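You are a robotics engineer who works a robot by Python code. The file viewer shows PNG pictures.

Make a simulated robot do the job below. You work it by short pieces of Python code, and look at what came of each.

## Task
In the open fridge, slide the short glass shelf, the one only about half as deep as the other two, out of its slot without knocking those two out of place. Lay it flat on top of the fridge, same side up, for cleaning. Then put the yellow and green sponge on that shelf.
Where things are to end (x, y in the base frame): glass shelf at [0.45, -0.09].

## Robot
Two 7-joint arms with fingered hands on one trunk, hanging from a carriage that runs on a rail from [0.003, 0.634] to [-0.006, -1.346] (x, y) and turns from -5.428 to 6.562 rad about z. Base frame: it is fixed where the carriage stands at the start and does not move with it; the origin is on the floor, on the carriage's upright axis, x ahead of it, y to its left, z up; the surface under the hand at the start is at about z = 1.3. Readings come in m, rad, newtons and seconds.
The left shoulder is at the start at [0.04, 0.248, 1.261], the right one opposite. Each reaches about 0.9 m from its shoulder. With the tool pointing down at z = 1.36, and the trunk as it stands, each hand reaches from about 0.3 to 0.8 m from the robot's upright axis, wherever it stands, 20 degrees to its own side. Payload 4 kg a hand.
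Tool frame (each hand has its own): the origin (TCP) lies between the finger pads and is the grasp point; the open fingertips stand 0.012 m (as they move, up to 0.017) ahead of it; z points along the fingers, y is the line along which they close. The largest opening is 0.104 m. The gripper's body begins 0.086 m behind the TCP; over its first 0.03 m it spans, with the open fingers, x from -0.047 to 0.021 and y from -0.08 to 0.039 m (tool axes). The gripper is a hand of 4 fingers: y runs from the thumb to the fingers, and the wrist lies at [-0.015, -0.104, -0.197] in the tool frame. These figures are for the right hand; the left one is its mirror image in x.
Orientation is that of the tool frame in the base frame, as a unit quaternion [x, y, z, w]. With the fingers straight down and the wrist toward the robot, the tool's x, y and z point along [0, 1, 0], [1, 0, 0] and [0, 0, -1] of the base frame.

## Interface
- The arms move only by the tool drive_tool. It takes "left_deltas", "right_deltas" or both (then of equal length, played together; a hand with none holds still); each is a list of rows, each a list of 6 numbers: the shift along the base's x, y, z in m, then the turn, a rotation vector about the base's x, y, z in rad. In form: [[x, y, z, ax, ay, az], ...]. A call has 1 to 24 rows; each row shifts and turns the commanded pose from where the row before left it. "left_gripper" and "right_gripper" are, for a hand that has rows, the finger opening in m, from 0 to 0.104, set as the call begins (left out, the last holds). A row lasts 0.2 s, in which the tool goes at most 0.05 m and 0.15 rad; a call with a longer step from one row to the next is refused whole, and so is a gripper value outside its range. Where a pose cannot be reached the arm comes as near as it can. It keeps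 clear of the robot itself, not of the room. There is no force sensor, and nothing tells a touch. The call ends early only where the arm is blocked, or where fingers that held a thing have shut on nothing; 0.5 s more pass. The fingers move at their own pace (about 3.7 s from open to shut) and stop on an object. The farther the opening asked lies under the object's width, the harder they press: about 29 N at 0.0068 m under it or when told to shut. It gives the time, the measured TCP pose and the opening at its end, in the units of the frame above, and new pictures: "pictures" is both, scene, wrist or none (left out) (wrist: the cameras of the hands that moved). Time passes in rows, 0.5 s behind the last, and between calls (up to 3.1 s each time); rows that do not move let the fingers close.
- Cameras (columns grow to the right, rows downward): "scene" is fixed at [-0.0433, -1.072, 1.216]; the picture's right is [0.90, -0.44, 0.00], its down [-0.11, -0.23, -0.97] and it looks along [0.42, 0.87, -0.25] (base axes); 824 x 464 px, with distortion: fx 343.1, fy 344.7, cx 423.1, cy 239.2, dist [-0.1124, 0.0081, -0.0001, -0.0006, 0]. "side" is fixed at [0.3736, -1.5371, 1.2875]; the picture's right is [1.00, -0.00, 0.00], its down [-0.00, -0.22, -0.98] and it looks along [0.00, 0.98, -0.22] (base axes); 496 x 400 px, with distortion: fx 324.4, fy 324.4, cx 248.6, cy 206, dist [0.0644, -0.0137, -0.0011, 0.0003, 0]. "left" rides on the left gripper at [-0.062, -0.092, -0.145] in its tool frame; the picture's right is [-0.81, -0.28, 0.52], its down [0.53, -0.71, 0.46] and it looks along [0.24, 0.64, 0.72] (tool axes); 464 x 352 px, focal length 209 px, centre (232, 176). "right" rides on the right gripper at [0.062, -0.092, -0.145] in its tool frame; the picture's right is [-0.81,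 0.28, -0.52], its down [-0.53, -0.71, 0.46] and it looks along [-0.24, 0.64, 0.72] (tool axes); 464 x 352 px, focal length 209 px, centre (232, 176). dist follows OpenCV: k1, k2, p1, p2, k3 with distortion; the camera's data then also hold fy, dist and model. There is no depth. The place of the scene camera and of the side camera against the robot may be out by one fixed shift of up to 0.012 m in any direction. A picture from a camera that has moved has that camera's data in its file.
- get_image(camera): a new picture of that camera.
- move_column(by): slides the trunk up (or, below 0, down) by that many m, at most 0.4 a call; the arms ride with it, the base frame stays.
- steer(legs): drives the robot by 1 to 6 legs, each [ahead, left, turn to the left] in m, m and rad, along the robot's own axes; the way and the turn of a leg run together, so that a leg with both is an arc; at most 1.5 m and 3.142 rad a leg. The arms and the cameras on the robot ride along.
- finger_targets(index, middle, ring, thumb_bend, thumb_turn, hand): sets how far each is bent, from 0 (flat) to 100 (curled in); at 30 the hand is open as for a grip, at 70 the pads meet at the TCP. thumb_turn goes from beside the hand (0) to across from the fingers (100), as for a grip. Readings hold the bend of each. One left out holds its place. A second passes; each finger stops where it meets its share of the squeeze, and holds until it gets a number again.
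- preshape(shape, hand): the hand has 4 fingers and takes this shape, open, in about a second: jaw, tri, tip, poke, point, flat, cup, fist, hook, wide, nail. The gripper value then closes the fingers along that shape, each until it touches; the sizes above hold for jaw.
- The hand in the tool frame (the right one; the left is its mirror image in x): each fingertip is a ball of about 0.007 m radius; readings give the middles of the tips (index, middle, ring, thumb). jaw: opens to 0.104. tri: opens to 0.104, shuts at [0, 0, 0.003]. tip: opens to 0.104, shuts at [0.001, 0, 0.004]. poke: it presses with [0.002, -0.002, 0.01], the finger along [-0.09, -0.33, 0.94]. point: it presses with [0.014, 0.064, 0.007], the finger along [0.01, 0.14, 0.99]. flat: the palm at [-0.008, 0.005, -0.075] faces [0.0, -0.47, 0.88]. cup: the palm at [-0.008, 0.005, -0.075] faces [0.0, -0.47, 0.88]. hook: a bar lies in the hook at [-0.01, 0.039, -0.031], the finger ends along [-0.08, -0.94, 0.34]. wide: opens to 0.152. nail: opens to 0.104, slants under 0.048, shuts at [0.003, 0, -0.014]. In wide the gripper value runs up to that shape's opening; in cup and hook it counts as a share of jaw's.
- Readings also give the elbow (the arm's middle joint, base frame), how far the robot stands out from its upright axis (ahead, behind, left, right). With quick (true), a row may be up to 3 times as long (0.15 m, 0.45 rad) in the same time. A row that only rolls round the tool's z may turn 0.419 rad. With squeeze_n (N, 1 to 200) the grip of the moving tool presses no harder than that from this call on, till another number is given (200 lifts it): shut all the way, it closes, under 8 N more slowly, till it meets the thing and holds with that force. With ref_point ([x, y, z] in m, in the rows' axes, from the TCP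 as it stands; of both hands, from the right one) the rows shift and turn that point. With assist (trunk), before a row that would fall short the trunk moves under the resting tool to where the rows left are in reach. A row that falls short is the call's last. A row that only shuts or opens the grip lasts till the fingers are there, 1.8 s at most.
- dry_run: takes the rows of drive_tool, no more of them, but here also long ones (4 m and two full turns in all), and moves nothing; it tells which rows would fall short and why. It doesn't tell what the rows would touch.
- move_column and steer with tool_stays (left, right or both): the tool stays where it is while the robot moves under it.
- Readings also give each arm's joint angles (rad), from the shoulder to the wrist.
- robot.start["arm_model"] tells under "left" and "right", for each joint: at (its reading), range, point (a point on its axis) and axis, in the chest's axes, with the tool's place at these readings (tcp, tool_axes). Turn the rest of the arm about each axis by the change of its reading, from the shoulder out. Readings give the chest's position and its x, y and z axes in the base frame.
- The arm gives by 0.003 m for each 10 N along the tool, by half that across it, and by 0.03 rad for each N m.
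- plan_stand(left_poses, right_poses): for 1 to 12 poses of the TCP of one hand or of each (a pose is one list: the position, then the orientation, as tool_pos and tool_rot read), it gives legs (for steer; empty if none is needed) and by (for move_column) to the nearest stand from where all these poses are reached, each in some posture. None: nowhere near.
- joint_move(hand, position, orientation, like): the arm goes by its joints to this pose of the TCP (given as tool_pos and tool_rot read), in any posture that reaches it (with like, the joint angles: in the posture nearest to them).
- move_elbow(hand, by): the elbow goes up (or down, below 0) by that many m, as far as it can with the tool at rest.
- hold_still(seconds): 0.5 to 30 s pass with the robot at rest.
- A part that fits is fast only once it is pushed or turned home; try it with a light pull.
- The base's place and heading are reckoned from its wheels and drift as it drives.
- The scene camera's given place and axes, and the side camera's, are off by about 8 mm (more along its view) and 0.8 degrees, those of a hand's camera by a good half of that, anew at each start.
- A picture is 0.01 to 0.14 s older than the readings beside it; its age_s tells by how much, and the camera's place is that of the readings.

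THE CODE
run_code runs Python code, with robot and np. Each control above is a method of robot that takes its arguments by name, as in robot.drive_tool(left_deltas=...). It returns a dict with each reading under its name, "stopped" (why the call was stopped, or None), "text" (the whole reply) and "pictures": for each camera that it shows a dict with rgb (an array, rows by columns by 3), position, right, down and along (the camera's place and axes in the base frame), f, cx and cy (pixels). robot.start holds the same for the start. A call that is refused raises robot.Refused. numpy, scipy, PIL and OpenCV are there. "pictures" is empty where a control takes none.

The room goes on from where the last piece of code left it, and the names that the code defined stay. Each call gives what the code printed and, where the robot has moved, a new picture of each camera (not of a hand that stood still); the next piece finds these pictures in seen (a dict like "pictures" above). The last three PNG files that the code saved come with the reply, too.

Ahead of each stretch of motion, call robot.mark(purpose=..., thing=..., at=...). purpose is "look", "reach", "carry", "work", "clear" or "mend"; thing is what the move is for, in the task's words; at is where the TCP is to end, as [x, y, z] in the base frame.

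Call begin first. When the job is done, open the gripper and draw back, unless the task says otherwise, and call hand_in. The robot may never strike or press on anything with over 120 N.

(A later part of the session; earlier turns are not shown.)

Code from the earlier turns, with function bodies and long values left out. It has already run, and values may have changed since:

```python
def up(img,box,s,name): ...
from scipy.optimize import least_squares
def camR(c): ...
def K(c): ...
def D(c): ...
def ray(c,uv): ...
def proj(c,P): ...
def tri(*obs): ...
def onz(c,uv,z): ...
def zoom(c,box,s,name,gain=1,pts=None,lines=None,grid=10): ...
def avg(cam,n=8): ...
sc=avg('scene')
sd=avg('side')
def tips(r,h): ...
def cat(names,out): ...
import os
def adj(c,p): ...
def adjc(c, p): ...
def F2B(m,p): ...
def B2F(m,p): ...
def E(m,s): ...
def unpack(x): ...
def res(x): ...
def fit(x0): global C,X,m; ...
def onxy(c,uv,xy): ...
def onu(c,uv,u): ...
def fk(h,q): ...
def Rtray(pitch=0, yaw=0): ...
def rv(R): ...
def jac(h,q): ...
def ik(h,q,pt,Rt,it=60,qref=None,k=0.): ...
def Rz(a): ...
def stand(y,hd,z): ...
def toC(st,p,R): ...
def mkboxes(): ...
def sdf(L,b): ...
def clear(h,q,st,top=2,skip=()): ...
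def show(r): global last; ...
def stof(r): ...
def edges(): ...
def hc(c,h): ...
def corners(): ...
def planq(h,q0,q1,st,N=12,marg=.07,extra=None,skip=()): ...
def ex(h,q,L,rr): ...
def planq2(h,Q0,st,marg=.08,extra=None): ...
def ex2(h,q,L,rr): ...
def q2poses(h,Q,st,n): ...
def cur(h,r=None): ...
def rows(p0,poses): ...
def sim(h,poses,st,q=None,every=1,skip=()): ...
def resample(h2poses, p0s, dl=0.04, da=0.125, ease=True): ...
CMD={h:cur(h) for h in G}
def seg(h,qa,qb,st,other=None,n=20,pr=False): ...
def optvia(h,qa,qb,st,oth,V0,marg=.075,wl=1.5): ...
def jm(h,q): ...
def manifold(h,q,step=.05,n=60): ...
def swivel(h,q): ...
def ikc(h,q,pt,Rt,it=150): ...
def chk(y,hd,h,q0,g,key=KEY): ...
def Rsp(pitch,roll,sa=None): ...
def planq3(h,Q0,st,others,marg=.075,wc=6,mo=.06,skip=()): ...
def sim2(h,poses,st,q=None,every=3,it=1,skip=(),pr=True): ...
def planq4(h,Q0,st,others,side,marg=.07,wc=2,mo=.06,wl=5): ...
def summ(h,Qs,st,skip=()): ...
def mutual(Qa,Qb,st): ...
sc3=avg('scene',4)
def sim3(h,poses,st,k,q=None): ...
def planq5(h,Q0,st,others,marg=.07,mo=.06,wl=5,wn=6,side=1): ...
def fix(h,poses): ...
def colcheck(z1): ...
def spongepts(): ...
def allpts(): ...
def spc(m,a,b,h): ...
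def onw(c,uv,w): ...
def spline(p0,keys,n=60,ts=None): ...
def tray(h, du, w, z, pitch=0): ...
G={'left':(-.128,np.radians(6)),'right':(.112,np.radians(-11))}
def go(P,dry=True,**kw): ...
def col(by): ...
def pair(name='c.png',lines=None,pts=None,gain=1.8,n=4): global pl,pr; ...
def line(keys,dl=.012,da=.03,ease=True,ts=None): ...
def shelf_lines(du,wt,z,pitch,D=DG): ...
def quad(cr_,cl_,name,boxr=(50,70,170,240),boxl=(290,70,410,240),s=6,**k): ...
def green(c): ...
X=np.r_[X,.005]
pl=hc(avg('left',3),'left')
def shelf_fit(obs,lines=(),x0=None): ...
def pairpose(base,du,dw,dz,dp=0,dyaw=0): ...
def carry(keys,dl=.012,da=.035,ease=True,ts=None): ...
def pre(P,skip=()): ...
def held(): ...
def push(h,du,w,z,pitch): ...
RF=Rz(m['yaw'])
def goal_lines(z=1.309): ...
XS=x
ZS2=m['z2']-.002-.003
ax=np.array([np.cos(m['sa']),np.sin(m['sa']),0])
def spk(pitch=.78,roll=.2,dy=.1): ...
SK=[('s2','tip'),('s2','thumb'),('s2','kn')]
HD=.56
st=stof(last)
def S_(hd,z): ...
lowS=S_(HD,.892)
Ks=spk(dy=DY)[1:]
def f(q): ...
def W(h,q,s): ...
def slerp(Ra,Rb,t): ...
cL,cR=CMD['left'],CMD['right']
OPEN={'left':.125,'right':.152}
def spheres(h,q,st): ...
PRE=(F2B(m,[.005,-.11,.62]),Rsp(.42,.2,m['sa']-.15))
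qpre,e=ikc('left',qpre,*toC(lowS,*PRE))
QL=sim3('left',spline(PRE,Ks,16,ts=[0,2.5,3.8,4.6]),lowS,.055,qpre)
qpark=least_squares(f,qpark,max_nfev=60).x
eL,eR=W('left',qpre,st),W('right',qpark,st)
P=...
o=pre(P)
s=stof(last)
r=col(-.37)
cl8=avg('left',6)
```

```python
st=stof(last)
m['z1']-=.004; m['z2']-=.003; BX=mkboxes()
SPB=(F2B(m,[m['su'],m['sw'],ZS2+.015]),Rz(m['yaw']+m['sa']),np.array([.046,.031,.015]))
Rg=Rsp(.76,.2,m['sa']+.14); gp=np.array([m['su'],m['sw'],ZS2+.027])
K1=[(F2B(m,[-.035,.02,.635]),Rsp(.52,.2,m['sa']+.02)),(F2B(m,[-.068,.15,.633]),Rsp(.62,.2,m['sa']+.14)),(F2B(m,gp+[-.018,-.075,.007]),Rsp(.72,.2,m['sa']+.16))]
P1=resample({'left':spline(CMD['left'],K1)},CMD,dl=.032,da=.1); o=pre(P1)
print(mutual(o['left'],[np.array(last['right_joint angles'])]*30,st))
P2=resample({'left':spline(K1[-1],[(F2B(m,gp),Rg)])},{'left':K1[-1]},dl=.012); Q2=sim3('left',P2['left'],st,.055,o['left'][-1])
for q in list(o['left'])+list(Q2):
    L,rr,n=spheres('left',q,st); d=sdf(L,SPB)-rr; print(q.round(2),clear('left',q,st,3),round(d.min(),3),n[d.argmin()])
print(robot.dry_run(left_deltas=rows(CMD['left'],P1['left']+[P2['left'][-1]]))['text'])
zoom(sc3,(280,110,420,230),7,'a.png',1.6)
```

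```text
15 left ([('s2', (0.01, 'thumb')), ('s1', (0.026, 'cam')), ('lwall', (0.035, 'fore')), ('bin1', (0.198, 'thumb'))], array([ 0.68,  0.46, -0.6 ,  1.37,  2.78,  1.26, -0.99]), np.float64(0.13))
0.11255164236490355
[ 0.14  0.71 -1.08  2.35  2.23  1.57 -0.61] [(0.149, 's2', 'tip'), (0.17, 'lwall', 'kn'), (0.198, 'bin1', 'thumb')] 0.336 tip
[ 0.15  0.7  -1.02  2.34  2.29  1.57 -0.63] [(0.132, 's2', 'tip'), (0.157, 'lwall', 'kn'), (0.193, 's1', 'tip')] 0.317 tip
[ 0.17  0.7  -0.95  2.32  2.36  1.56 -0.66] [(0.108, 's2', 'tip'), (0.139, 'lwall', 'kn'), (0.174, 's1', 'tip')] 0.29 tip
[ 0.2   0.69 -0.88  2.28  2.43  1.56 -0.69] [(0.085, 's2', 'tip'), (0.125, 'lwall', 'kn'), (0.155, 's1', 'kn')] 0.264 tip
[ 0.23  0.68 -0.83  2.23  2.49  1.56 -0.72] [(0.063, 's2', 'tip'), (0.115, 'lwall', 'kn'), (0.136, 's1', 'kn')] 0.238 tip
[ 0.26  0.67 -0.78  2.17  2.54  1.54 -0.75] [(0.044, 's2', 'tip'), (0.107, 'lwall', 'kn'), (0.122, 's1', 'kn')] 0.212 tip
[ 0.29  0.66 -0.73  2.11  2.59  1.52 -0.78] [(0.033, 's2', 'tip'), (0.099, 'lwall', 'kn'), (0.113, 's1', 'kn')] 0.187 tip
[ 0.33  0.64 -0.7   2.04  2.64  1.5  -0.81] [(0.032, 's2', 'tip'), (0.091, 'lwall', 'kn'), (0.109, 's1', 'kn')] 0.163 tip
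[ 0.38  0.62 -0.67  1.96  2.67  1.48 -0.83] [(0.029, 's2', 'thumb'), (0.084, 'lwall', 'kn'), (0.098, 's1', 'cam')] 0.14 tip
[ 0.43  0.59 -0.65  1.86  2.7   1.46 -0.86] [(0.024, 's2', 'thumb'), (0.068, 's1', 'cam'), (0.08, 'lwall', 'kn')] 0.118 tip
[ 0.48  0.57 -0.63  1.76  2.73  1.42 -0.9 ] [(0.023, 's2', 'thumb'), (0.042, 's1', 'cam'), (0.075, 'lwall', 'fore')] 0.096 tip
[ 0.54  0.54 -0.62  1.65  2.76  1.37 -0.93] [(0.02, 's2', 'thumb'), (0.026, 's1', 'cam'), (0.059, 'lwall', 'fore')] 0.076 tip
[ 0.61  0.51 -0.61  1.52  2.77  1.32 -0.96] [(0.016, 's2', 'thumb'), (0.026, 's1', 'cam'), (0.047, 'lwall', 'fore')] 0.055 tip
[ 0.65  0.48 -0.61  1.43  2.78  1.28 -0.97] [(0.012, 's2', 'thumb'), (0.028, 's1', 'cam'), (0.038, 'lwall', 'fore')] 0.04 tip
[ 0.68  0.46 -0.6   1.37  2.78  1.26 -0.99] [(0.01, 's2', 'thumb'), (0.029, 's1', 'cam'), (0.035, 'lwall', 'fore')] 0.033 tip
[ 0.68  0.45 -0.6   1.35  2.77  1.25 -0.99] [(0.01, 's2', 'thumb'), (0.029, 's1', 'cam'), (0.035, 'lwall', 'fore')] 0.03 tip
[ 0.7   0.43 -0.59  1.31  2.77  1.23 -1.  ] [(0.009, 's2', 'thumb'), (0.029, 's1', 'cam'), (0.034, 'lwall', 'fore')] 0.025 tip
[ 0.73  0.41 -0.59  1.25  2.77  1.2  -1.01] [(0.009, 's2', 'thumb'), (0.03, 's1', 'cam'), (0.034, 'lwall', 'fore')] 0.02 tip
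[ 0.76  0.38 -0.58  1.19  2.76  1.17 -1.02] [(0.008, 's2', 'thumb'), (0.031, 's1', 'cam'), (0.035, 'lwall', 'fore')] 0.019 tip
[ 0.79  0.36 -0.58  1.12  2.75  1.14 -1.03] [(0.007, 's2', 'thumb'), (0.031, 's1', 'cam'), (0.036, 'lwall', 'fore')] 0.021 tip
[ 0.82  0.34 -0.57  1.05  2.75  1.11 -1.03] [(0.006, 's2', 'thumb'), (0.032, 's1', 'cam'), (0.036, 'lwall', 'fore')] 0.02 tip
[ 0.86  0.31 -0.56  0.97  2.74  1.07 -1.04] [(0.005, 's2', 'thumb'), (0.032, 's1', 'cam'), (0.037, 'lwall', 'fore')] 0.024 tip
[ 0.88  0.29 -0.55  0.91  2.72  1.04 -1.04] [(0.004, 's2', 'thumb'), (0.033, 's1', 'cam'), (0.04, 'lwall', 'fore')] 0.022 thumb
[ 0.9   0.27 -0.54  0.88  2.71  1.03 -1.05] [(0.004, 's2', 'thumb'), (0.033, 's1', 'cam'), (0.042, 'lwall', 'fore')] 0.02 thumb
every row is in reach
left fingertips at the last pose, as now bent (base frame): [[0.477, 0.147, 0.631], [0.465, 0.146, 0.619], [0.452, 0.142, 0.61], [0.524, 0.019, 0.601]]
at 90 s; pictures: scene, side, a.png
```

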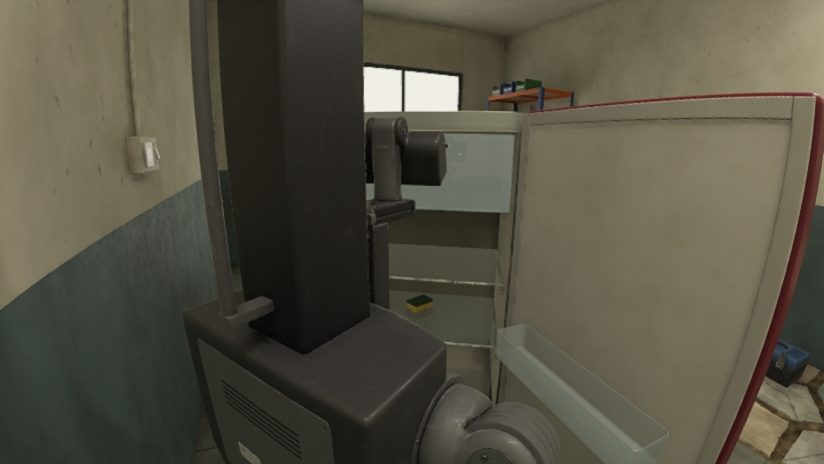

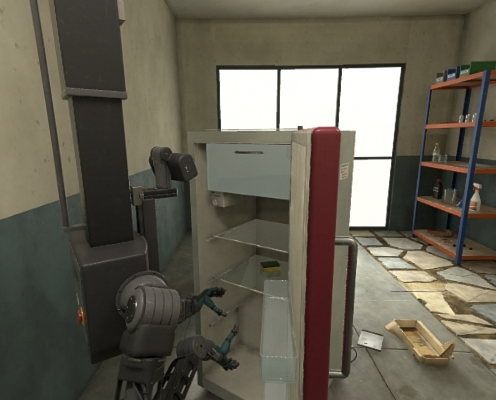

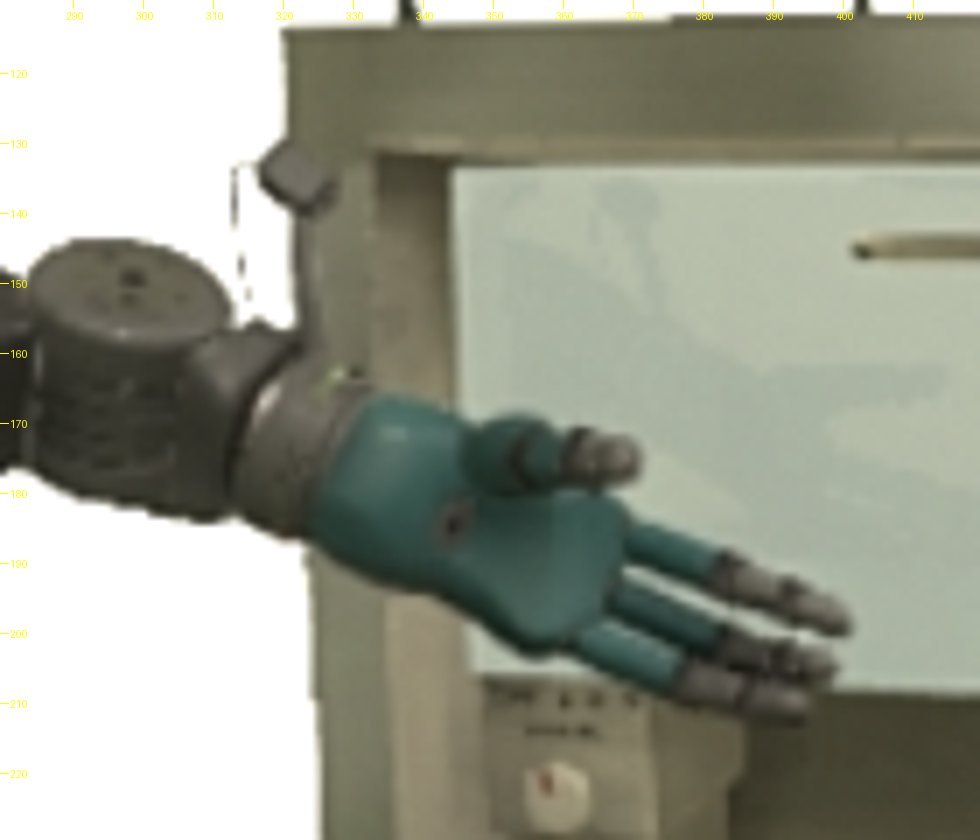

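```python
K1=[(F2B(m,[-.025,.02,.633]),Rsp(.5,.2,m['sa']+.06)),(F2B(m,[-.058,.15,.63]),Rsp(.6,.2,m['sa']+.22)),(F2B(m,gp+[-.018,-.072,.007]),Rsp(.71,.2,m['sa']+.23))]
P1=resample({'left':spline(CMD['left'],K1)},CMD,dl=.03,da=.1); o=pre(P1)
r=go(P1)
q=np.array(last['left_joint angles']); print(clear('left',q,stof(last),4)); print(B2F(m,tips(last,'left')))
cl9=avg('left',6); c9=hc(cl9,'left')
zoom(c9,(170,110,370,340),5,'a.png',1.8,pts=np.vstack([spongepts(),tips(last,'left')]))
s9=adjc(avg('scene',6),X[:6]); d9=adjc(avg('side',6),X[6:12])
zoom(s9,(380,260,460,350),8,'c1.png',1.8,pts=np.vstack([tips(last,'left')]));zoom(d9,(180,220,295,310),8,'c2.png',1.6,pts=tips(last,'left'));cat(['c1.png','c2.png'],'b.png');os.remove('c1.png'); os.remove('c2.png')
print(proj(c9,spongepts()))
```

```text
16 left ([('s2', (0.01, 'thumb')), ('s1', (0.027, 'cam')), ('lwall', (0.046, 'fore')), ('bin1', (0.197, 'thumb'))], array([ 0.68,  0.39, -0.56,  1.32,  2.7 ,  1.29, -0.97]), np.float64(0.11))
stopped None t 93.4 base [-0.0017, -0.6614, 0.563] chest [-0.0034, -0.6617, 0.8929] [-0.015, 0.748]
left F [-0.0755  0.2724  0.6184] w 0.1249 [24.0, 24.0, 23.0, 0.0, 100.0] q [0.621, 0.284, -0.396, 1.321, 2.576, 1.232, -1.077] elb [0.0321, -0.2548, 0.6542]
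right F [ 0.1429 -0.2086  0.5505] w 0.1519 [14.0, 16.0, 13.0, 0.0, 100.0] q [-0.391, 0.33, -0.723, 2.283, 2.615, 0.862, 0.71] elb [0.1269, -0.9753, 0.5954]
left errF [ 0.0017 -0.0011 -0.0006] [-0.001  0.003 -0.008]
[(0.009, 's2', 'thumb'), (0.031, 's1', 'cam'), (0.066, 'lwall', 'fore'), (0.176, 'back', 'tip')]
[[-0.1338  0.305   0.6387]
 [-0.1415  0.297   0.6253]
 [-0.1491  0.2864  0.616 ]
 [-0.0154  0.2364  0.6078]]
[[241.1907 235.6452]
 [249.3199 212.34  ]
 [233.2065 196.0895]
 [239.0656 175.1939]
 [323.9354 240.4125]
 [337.5215 219.7278]
 [301.0823 202.8677]
 [310.594  184.0077]]
at 93 s; pictures: scene, left, side, a.png, b.png
```

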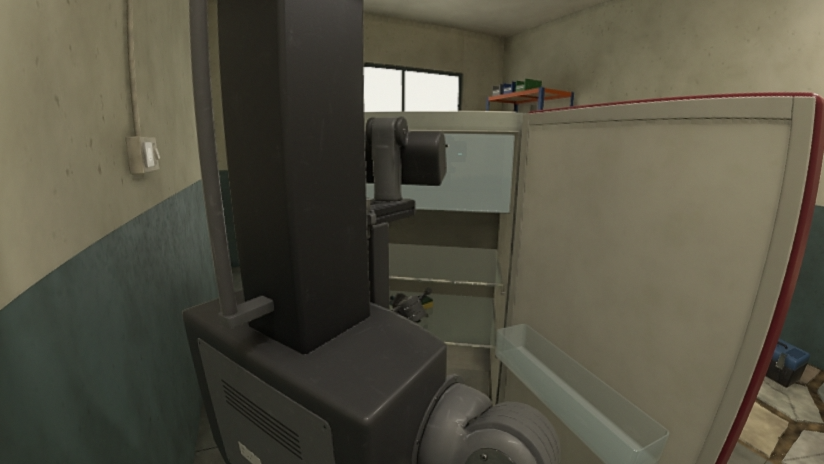

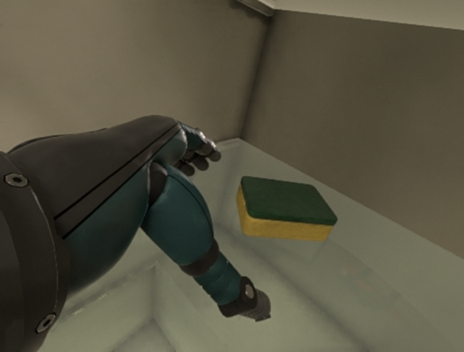

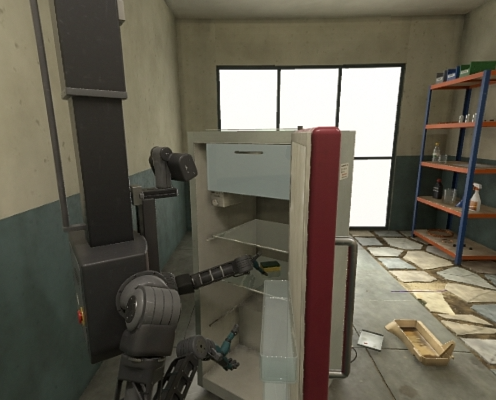

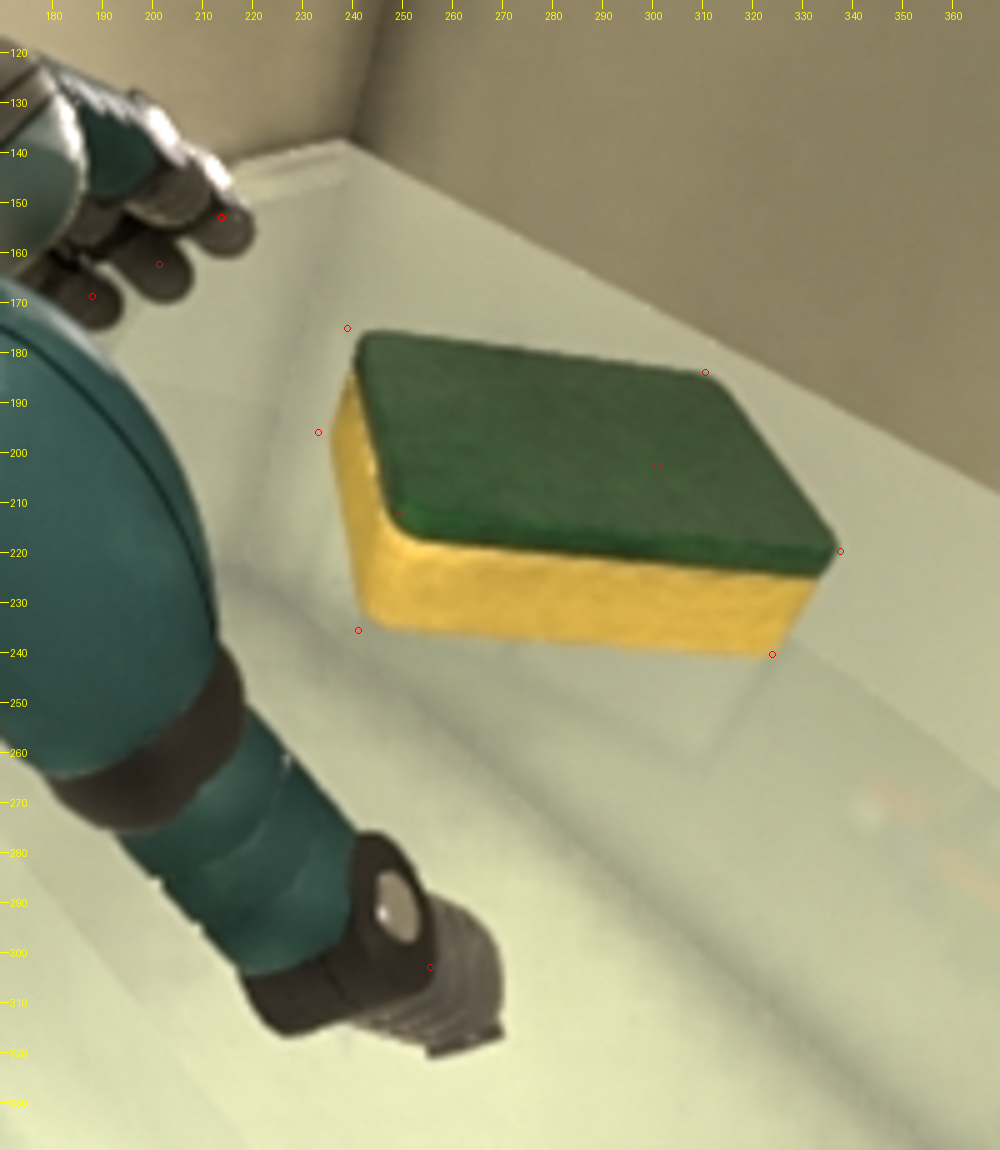

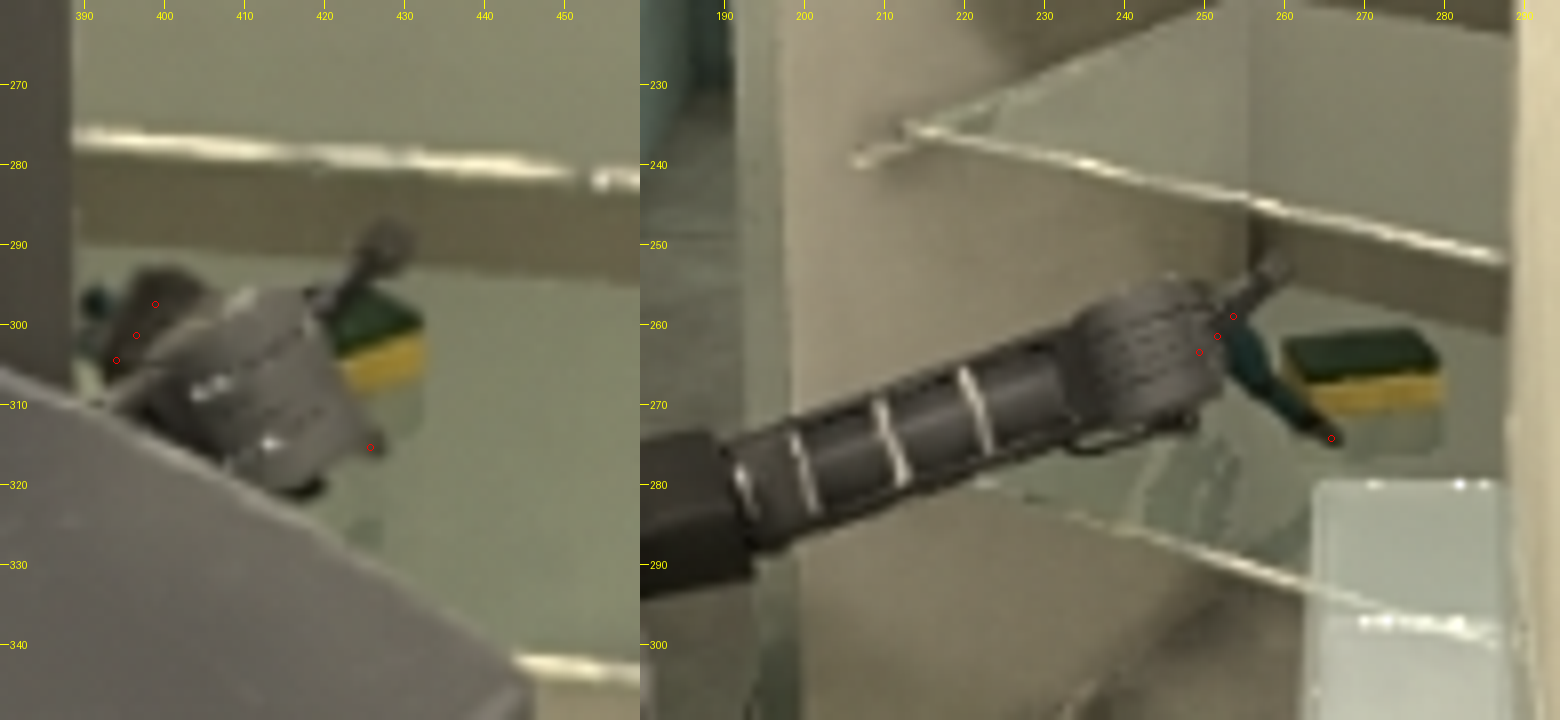

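```python
Rg=Rsp(.80,.17,m['sa']+.05); gp=np.array([m['su'],m['sw'],ZS2+.026])-.002*ax
P2=resample({'left':spline(CMD['left'],[(F2B(m,gp+[-.014,-.035,.004]),slerp(CMD['left'][1],Rg,.55)),(F2B(m,gp),Rg)])},CMD,dl=.013,da=.05); o=pre(P2)
OPEN['left']=.102
print([round((sdf(spheres('left',q,st)[0],SPB)-spheres('left',q,st)[1]).min(),3) for q in o['left']])
r=go(P2,left_gripper=.102); Tg=B2F(m,tips(last,'left')); print(Tg,clear('left',np.array(last['left_joint angles']),stof(last),3))
c10=hc(avg('left',3),'left'); zoom(c10,(140,110,340,340),4,'a.png',1.8,pts=spongepts())
if r['stopped'] is None and Tg[:,2].min()>ZS2+.009:
    r=go({'left':[CMD['left']]*2},dry=False,left_gripper=0.,squeeze_n=8); print(B2F(m,tips(last,'left')))
    c11=hc(avg('left',3),'left'); zoom(c11,(140,110,340,340),4,'b.png',1.8,pts=spongepts())
```

```text
8 left ([('s2', (0.005, 'thumb')), ('s1', (0.028, 'cam')), ('lwall', (0.043, 'fore'))], array([ 0.84,  0.24, -0.37,  0.93,  2.72,  0.97, -1.26]), np.float64(0.07))
[np.float64(0.02), np.float64(0.014), np.float64(0.009), np.float64(0.012), np.float64(0.015), np.float64(0.018), np.float64(0.017), np.float64(0.016)]
stopped None t 95.4 base [-0.0017, -0.6614, 0.563] chest [-0.0032, -0.6616, 0.8926] [-0.015, 0.748]
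left F [-0.0604  0.3436  0.6094] w 0.1027 [32.0, 31.0, 31.0, 33.0, 97.0] q [0.829, 0.19, -0.267, 0.932, 2.651, 0.948, -1.309] elb [0.0879, -0.2486, 0.6992]
right F [ 0.1429 -0.2083  0.5505] w 0.1519 [14.0, 16.0, 13.0, 0.0, 100.0] q [-0.391, 0.33, -0.723, 2.283, 2.615, 0.862, 0.71] elb [0.1269, -0.9753, 0.5954]
left errF [ 0.0002 -0.0003 -0.0016] [ 0.     0.004 -0.   ]
[[-0.0985  0.3827  0.6204]
 [-0.1101  0.3761  0.609 ]
 [-0.1215  0.3651  0.6003]
 [-0.0147  0.3099  0.5984]] [(-0.0, 's2', 'thumb'), (0.029, 's1', 'cam'), (0.056, 'lwall', 'fore')]
stopped None t 100.2 base [-0.0017, -0.6614, 0.563] chest [-0.0032, -0.6614, 0.8926] [-0.015, 0.748]
left F [-0.0597  0.3445  0.6116] w 0.0492 [39.0, 65.0, 57.0, 51.0, 99.0] q [0.829, 0.19, -0.267, 0.932, 2.651, 0.949, -1.309] elb [0.0875, -0.2472, 0.6966]
right F [ 0.1429 -0.2081  0.5506] w 0.1519 [14.0, 16.0, 13.0, 0.0, 100.0] q [-0.391, 0.33, -0.723, 2.283, 2.615, 0.862, 0.71] elb [0.1269, -0.9753, 0.5954]
left errF [0.0008 0.0006 0.0006] [ 0.     0.004 -0.   ]
[[-0.0906  0.3788  0.6201]
 [-0.0727  0.3493  0.6012]
 [-0.0936  0.3469  0.5968]
 [-0.0299  0.3263  0.6042]]
at 100 s; pictures: scene, left, side, a.png, b.png
```

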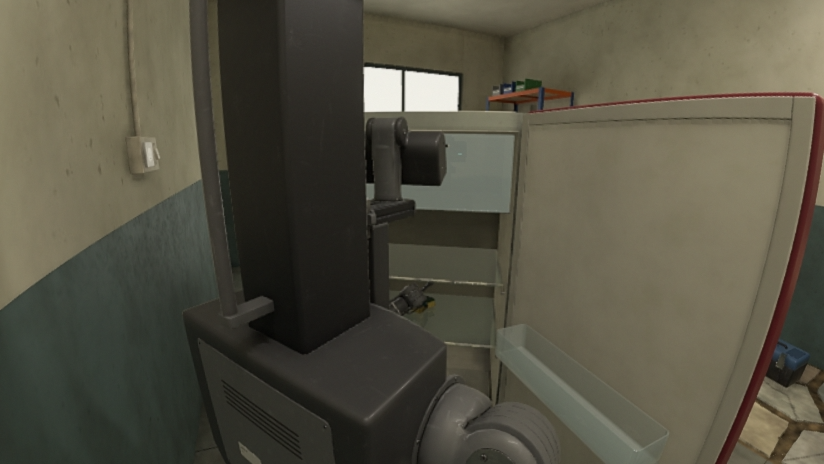

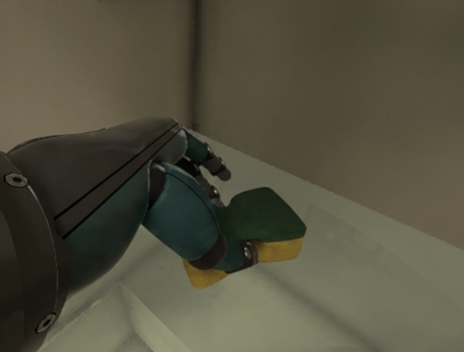

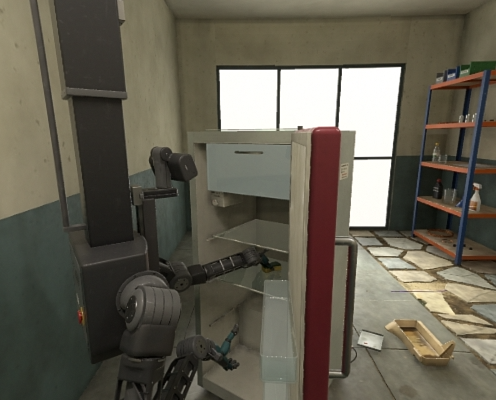

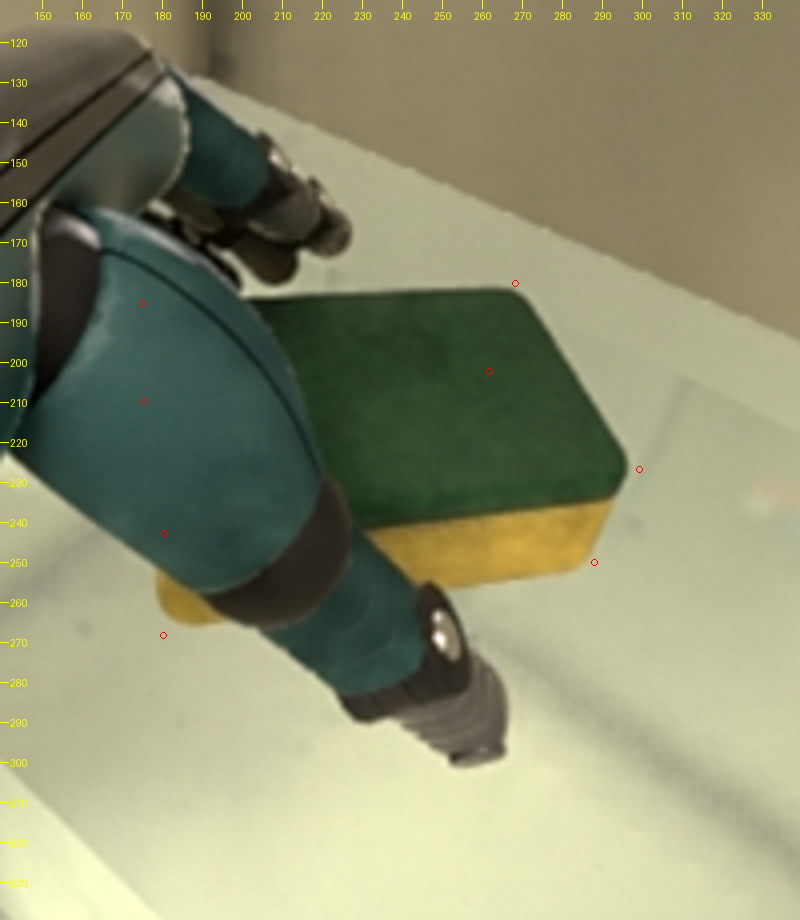

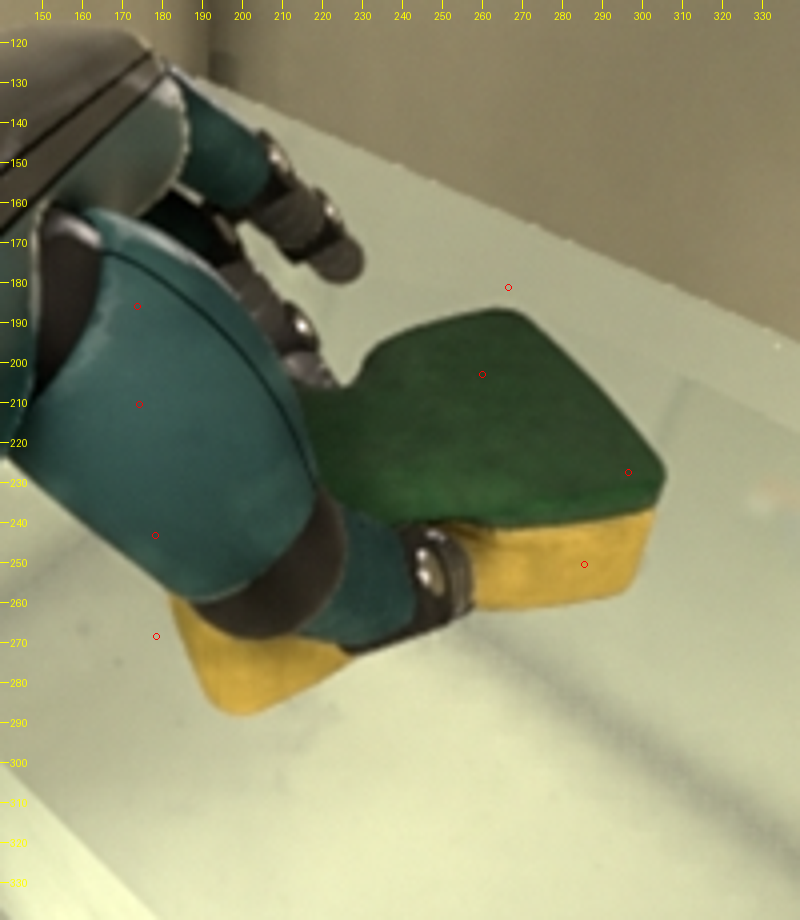

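```python
OPEN['left']=.085
PLC=np.array([XS[0],XS[1]+.104,1.3045+.027])
robot.mark(purpose='carry',thing='yellow and green sponge',at=[float(v) for v in F2B(m,PLC)])
K3=[(F2B(m,gp+[0,-.012,.016]),Rsp(.76,.17,m['sa']+.06)),(F2B(m,[-.052,.25,.636]),Rsp(.66,.17,m['sa']+.14)),(F2B(m,[-.04,.13,.64]),Rsp(.6,.18,m['sa']+.14)),(F2B(m,[-.02,.01,.64]),Rsp(.54,.19,m['sa']+.03)),(F2B(m,[.005,-.11,.625]),Rsp(.46,.2,m['sa']-.15))]
P3=resample({'left':spline(CMD['left'],K3,ts=[0,.5,1.3,2.4,3.5,4.6])},CMD,dl=.028,da=.1); o=pre(P3)
print(mutual(o['left'],[np.array(last['right_joint angles'])]*30,st))
r=go(P3); print(last['left_fingertips']); colcheck(1.632)
```

```text
19 left ([('s2', (0.01, 'thumb')), ('s1', (0.012, 'cam')), ('lwall', (0.055, 'fore')), ('wall', (0.176, 'elbow'))], array([-0.23,  0.43, -0.75,  2.37,  2.08,  1.28, -0.88]), np.float64(0.15))
0.10575016338427544
stopped None t 104.5 base [-0.0017, -0.6614, 0.563] chest [-0.0033, -0.6617, 0.8928] [-0.015, 0.748]
left F [ 0.0055 -0.1102  0.6233] w 0.0251 [50.0, 66.0, 63.0, 57.0, 99.0] q [-0.281, 0.38, -0.712, 2.367, 2.058, 1.223, -0.906] elb [-0.2103, -0.378, 0.5884]
right F [ 0.143  -0.2084  0.5506] w 0.1519 [14.0, 16.0, 13.0, 0.0, 100.0] q [-0.391, 0.332, -0.723, 2.283, 2.615, 0.862, 0.71] elb [0.1269, -0.9753, 0.5954]
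left errF [ 0.0005 -0.0002 -0.0017] [ 0.001  0.002 -0.001]
[[-0.0051, 0.0329, 0.0043], [0.0118, 0.0079, 0.0078], [0.0278, 0.0161, 0.0005], [-0.0036, -0.026, 0.0033]]
left [(0.06, 'top', 'tip'), (0.06, 'top', 'tip'), (0.062, 'top', 'tip')]
right [(0.085, 'bin1', 'thumb'), (0.085, 'bin1', 'thumb'), (0.085, 'bin1', 'thumb')]
at 105 s; pictures: scene, left, side
```

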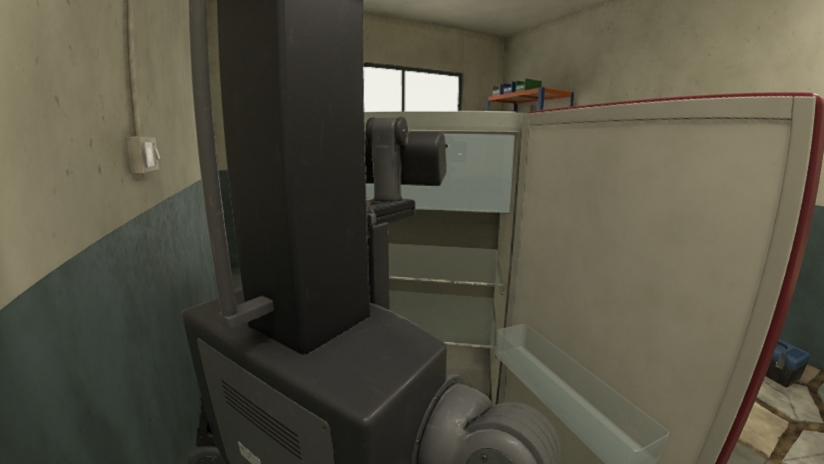

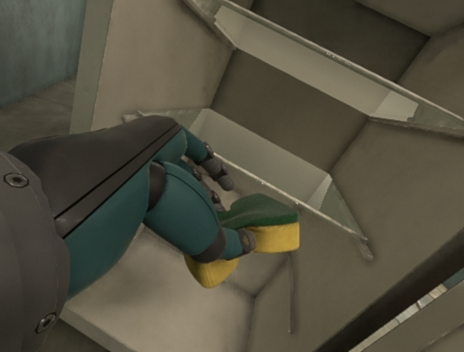

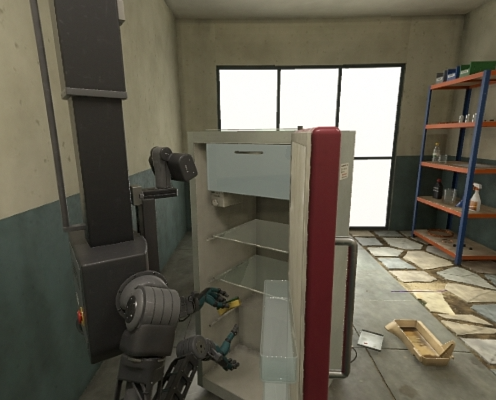

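```python
pair(gain=1.8)
d=avg('side',6); s=avg('scene',6)
zoom(d,(180,270,260,340),10,'c1.png',1.8); zoom(pl,(160,140,320,310),4,'c2.png',1.8); cat(['c1.png','c2.png'],'a.png');os.remove('c1.png'); os.remove('c2.png')
zoom(np.abs(d['rgb']-sd['rgb'])*4,(190,200,300,310),6,'c1.png');zoom(np.abs(s['rgb']*np.median(sc['rgb'][150:200,460:500])/np.median(s['rgb'][150:200,460:500])-sc['rgb'])*4,(390,230,520,360),5,'c2.png'); cat(['c1.png','c2.png'],'b.png');os.remove('c1.png'); os.remove('c2.png')
```

```text
at 105 s; pictures: c.png, a.png, b.png
```

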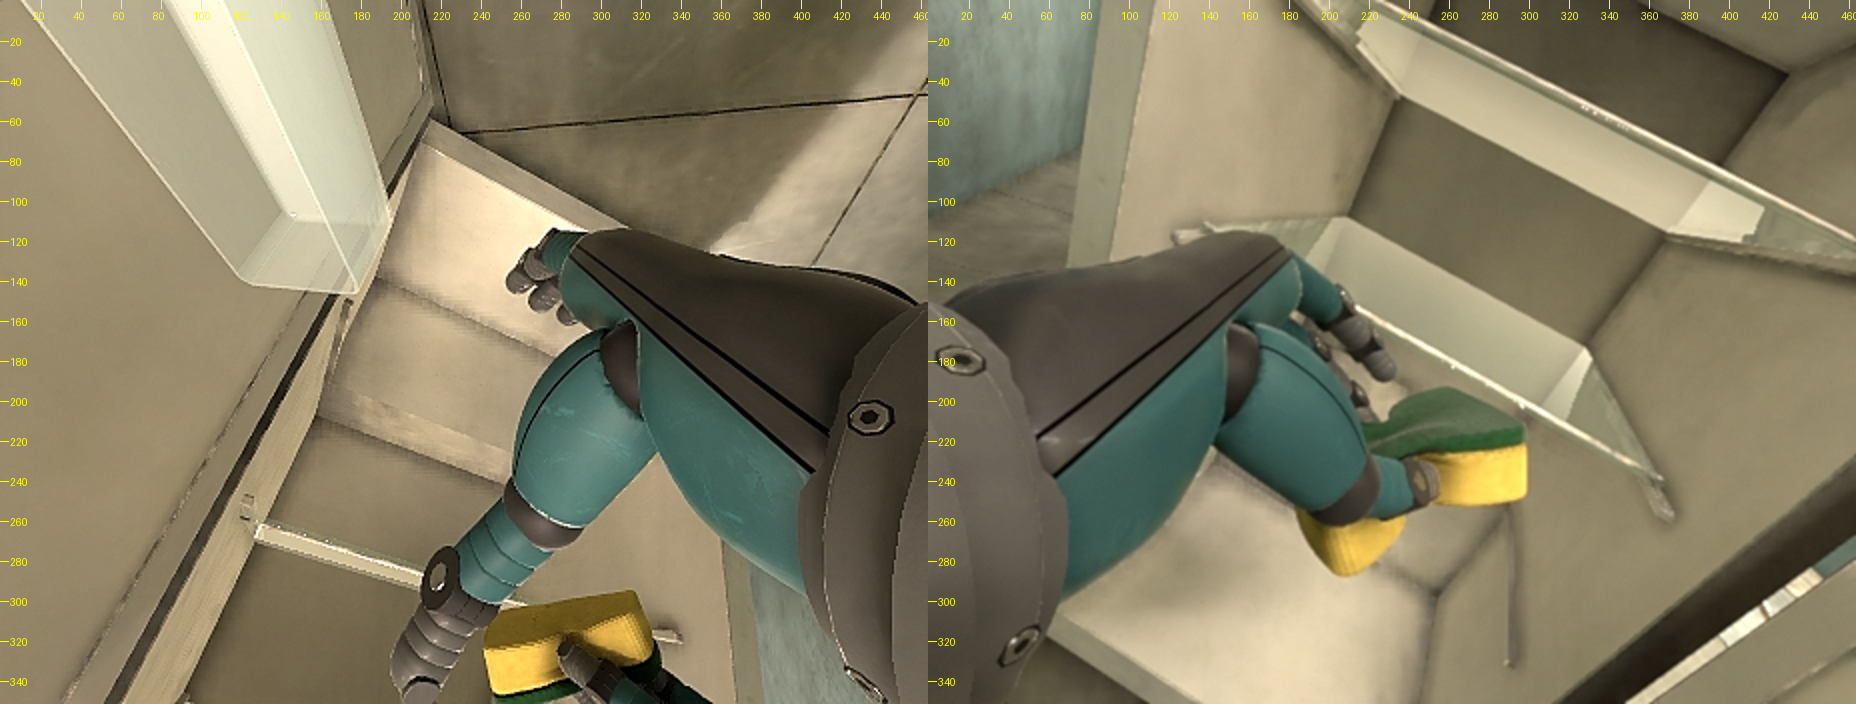

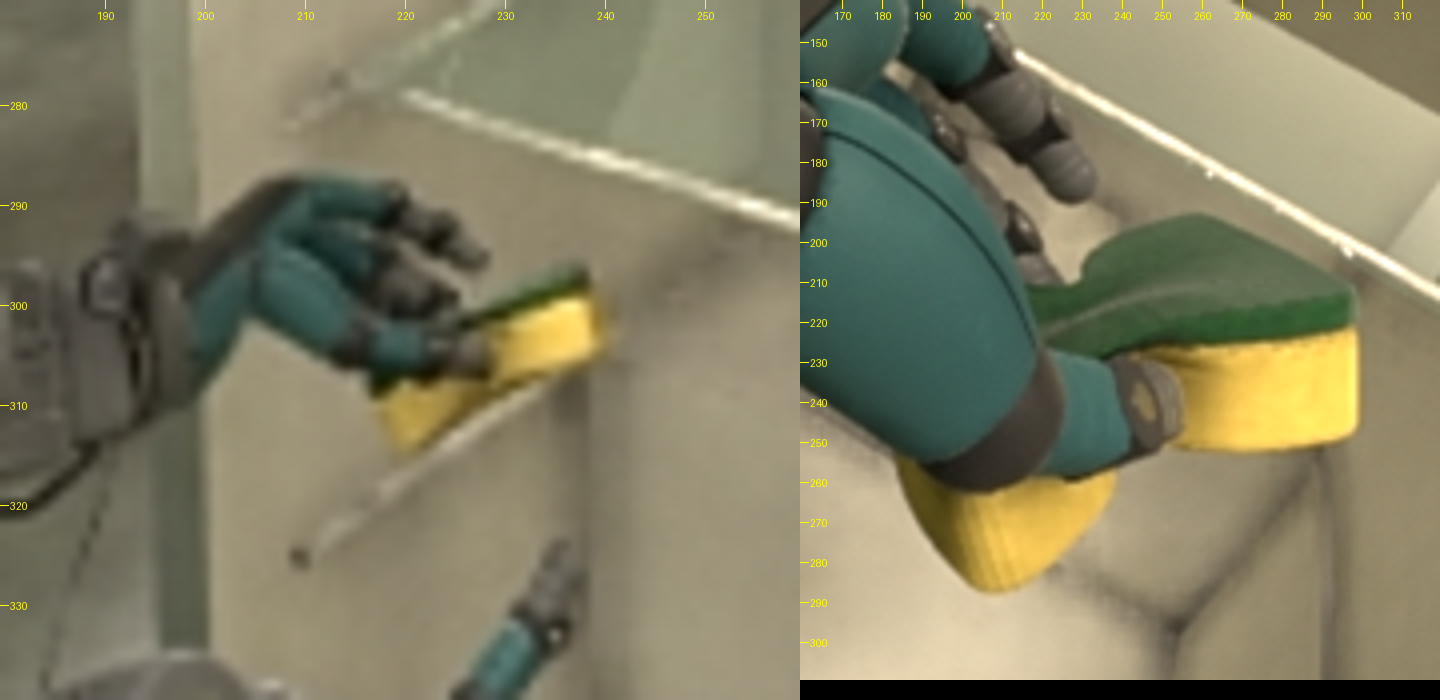

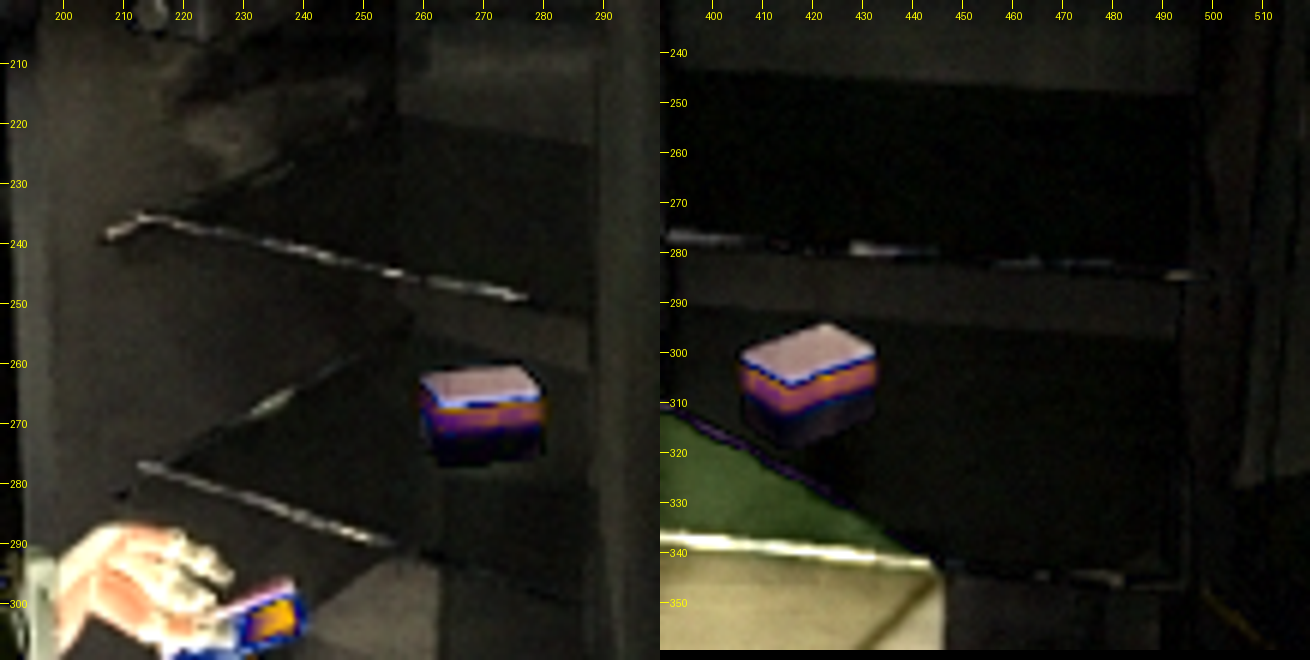

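```python
def ymask(c):
    a=np.asarray(c['rgb'],float); return (a[...,0]>1.9*a[...,2])&(a[...,1]>1.5*a[...,2])&(a[...,0]>50)
M0=ymask(pl)[180:310,170:320]
r=col(.37)
c=avg('left',2); M1=ymask(c)[180:310,170:320]; iou=(M0&M1).sum()/(M0|M1).sum(); print('iou',iou)
if iou>.6: r=col(.37)
pair(gain=1.5)
d=avg('side',4); s=avg('scene',4)
zoom(d,(190,85,270,145),9,'c1.png',1.2); zoom(s,(380,55,470,125),8,'c2.png',1.3); cat(['c1.png','c2.png'],'a.png');os.remove('c1.png'); os.remove('c2.png')
```

```text
stopped None t 109.4 base [-0.0017, -0.6614, 0.563] chest [-0.0039, -0.6614, 1.2625] [-0.385, 0.378]
left F [ 0.0054 -0.1102  0.9949] w 0.0246 [51.0, 66.0, 63.0, 57.0, 99.0] q [-0.279, 0.384, -0.714, 2.365, 2.058, 1.227, -0.904] elb [-0.2112, -0.377, 0.9617]
right F [ 0.1439 -0.2079  0.918 ] w 0.1519 [14.0, 16.0, 13.0, 0.0, 100.0] q [-0.391, 0.332, -0.724, 2.279, 2.613, 0.859, 0.716] elb [0.1275, -0.9755, 0.965]
iou 0.8523434259643301
stopped None t 114.6 base [-0.0017, -0.6614, 0.563] chest [-0.0026, -0.6617, 1.6326] [-0.755, 0.008]
left F [ 0.0045 -0.1103  1.3639] w 0.0246 [51.0, 66.0, 63.0, 57.0, 99.0] q [-0.278, 0.382, -0.714, 2.367, 2.058, 1.227, -0.904] elb [-0.2099, -0.3756, 1.3287]
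right F [ 0.1433 -0.2084  1.2897] w 0.1519 [14.0, 16.0, 13.0, 0.0, 100.0] q [-0.391, 0.332, -0.723, 2.281, 2.615, 0.86, 0.714] elb [0.1273, -0.9755, 1.3331]
at 115 s; pictures: scene, right, left, side, c.png, a.png
```

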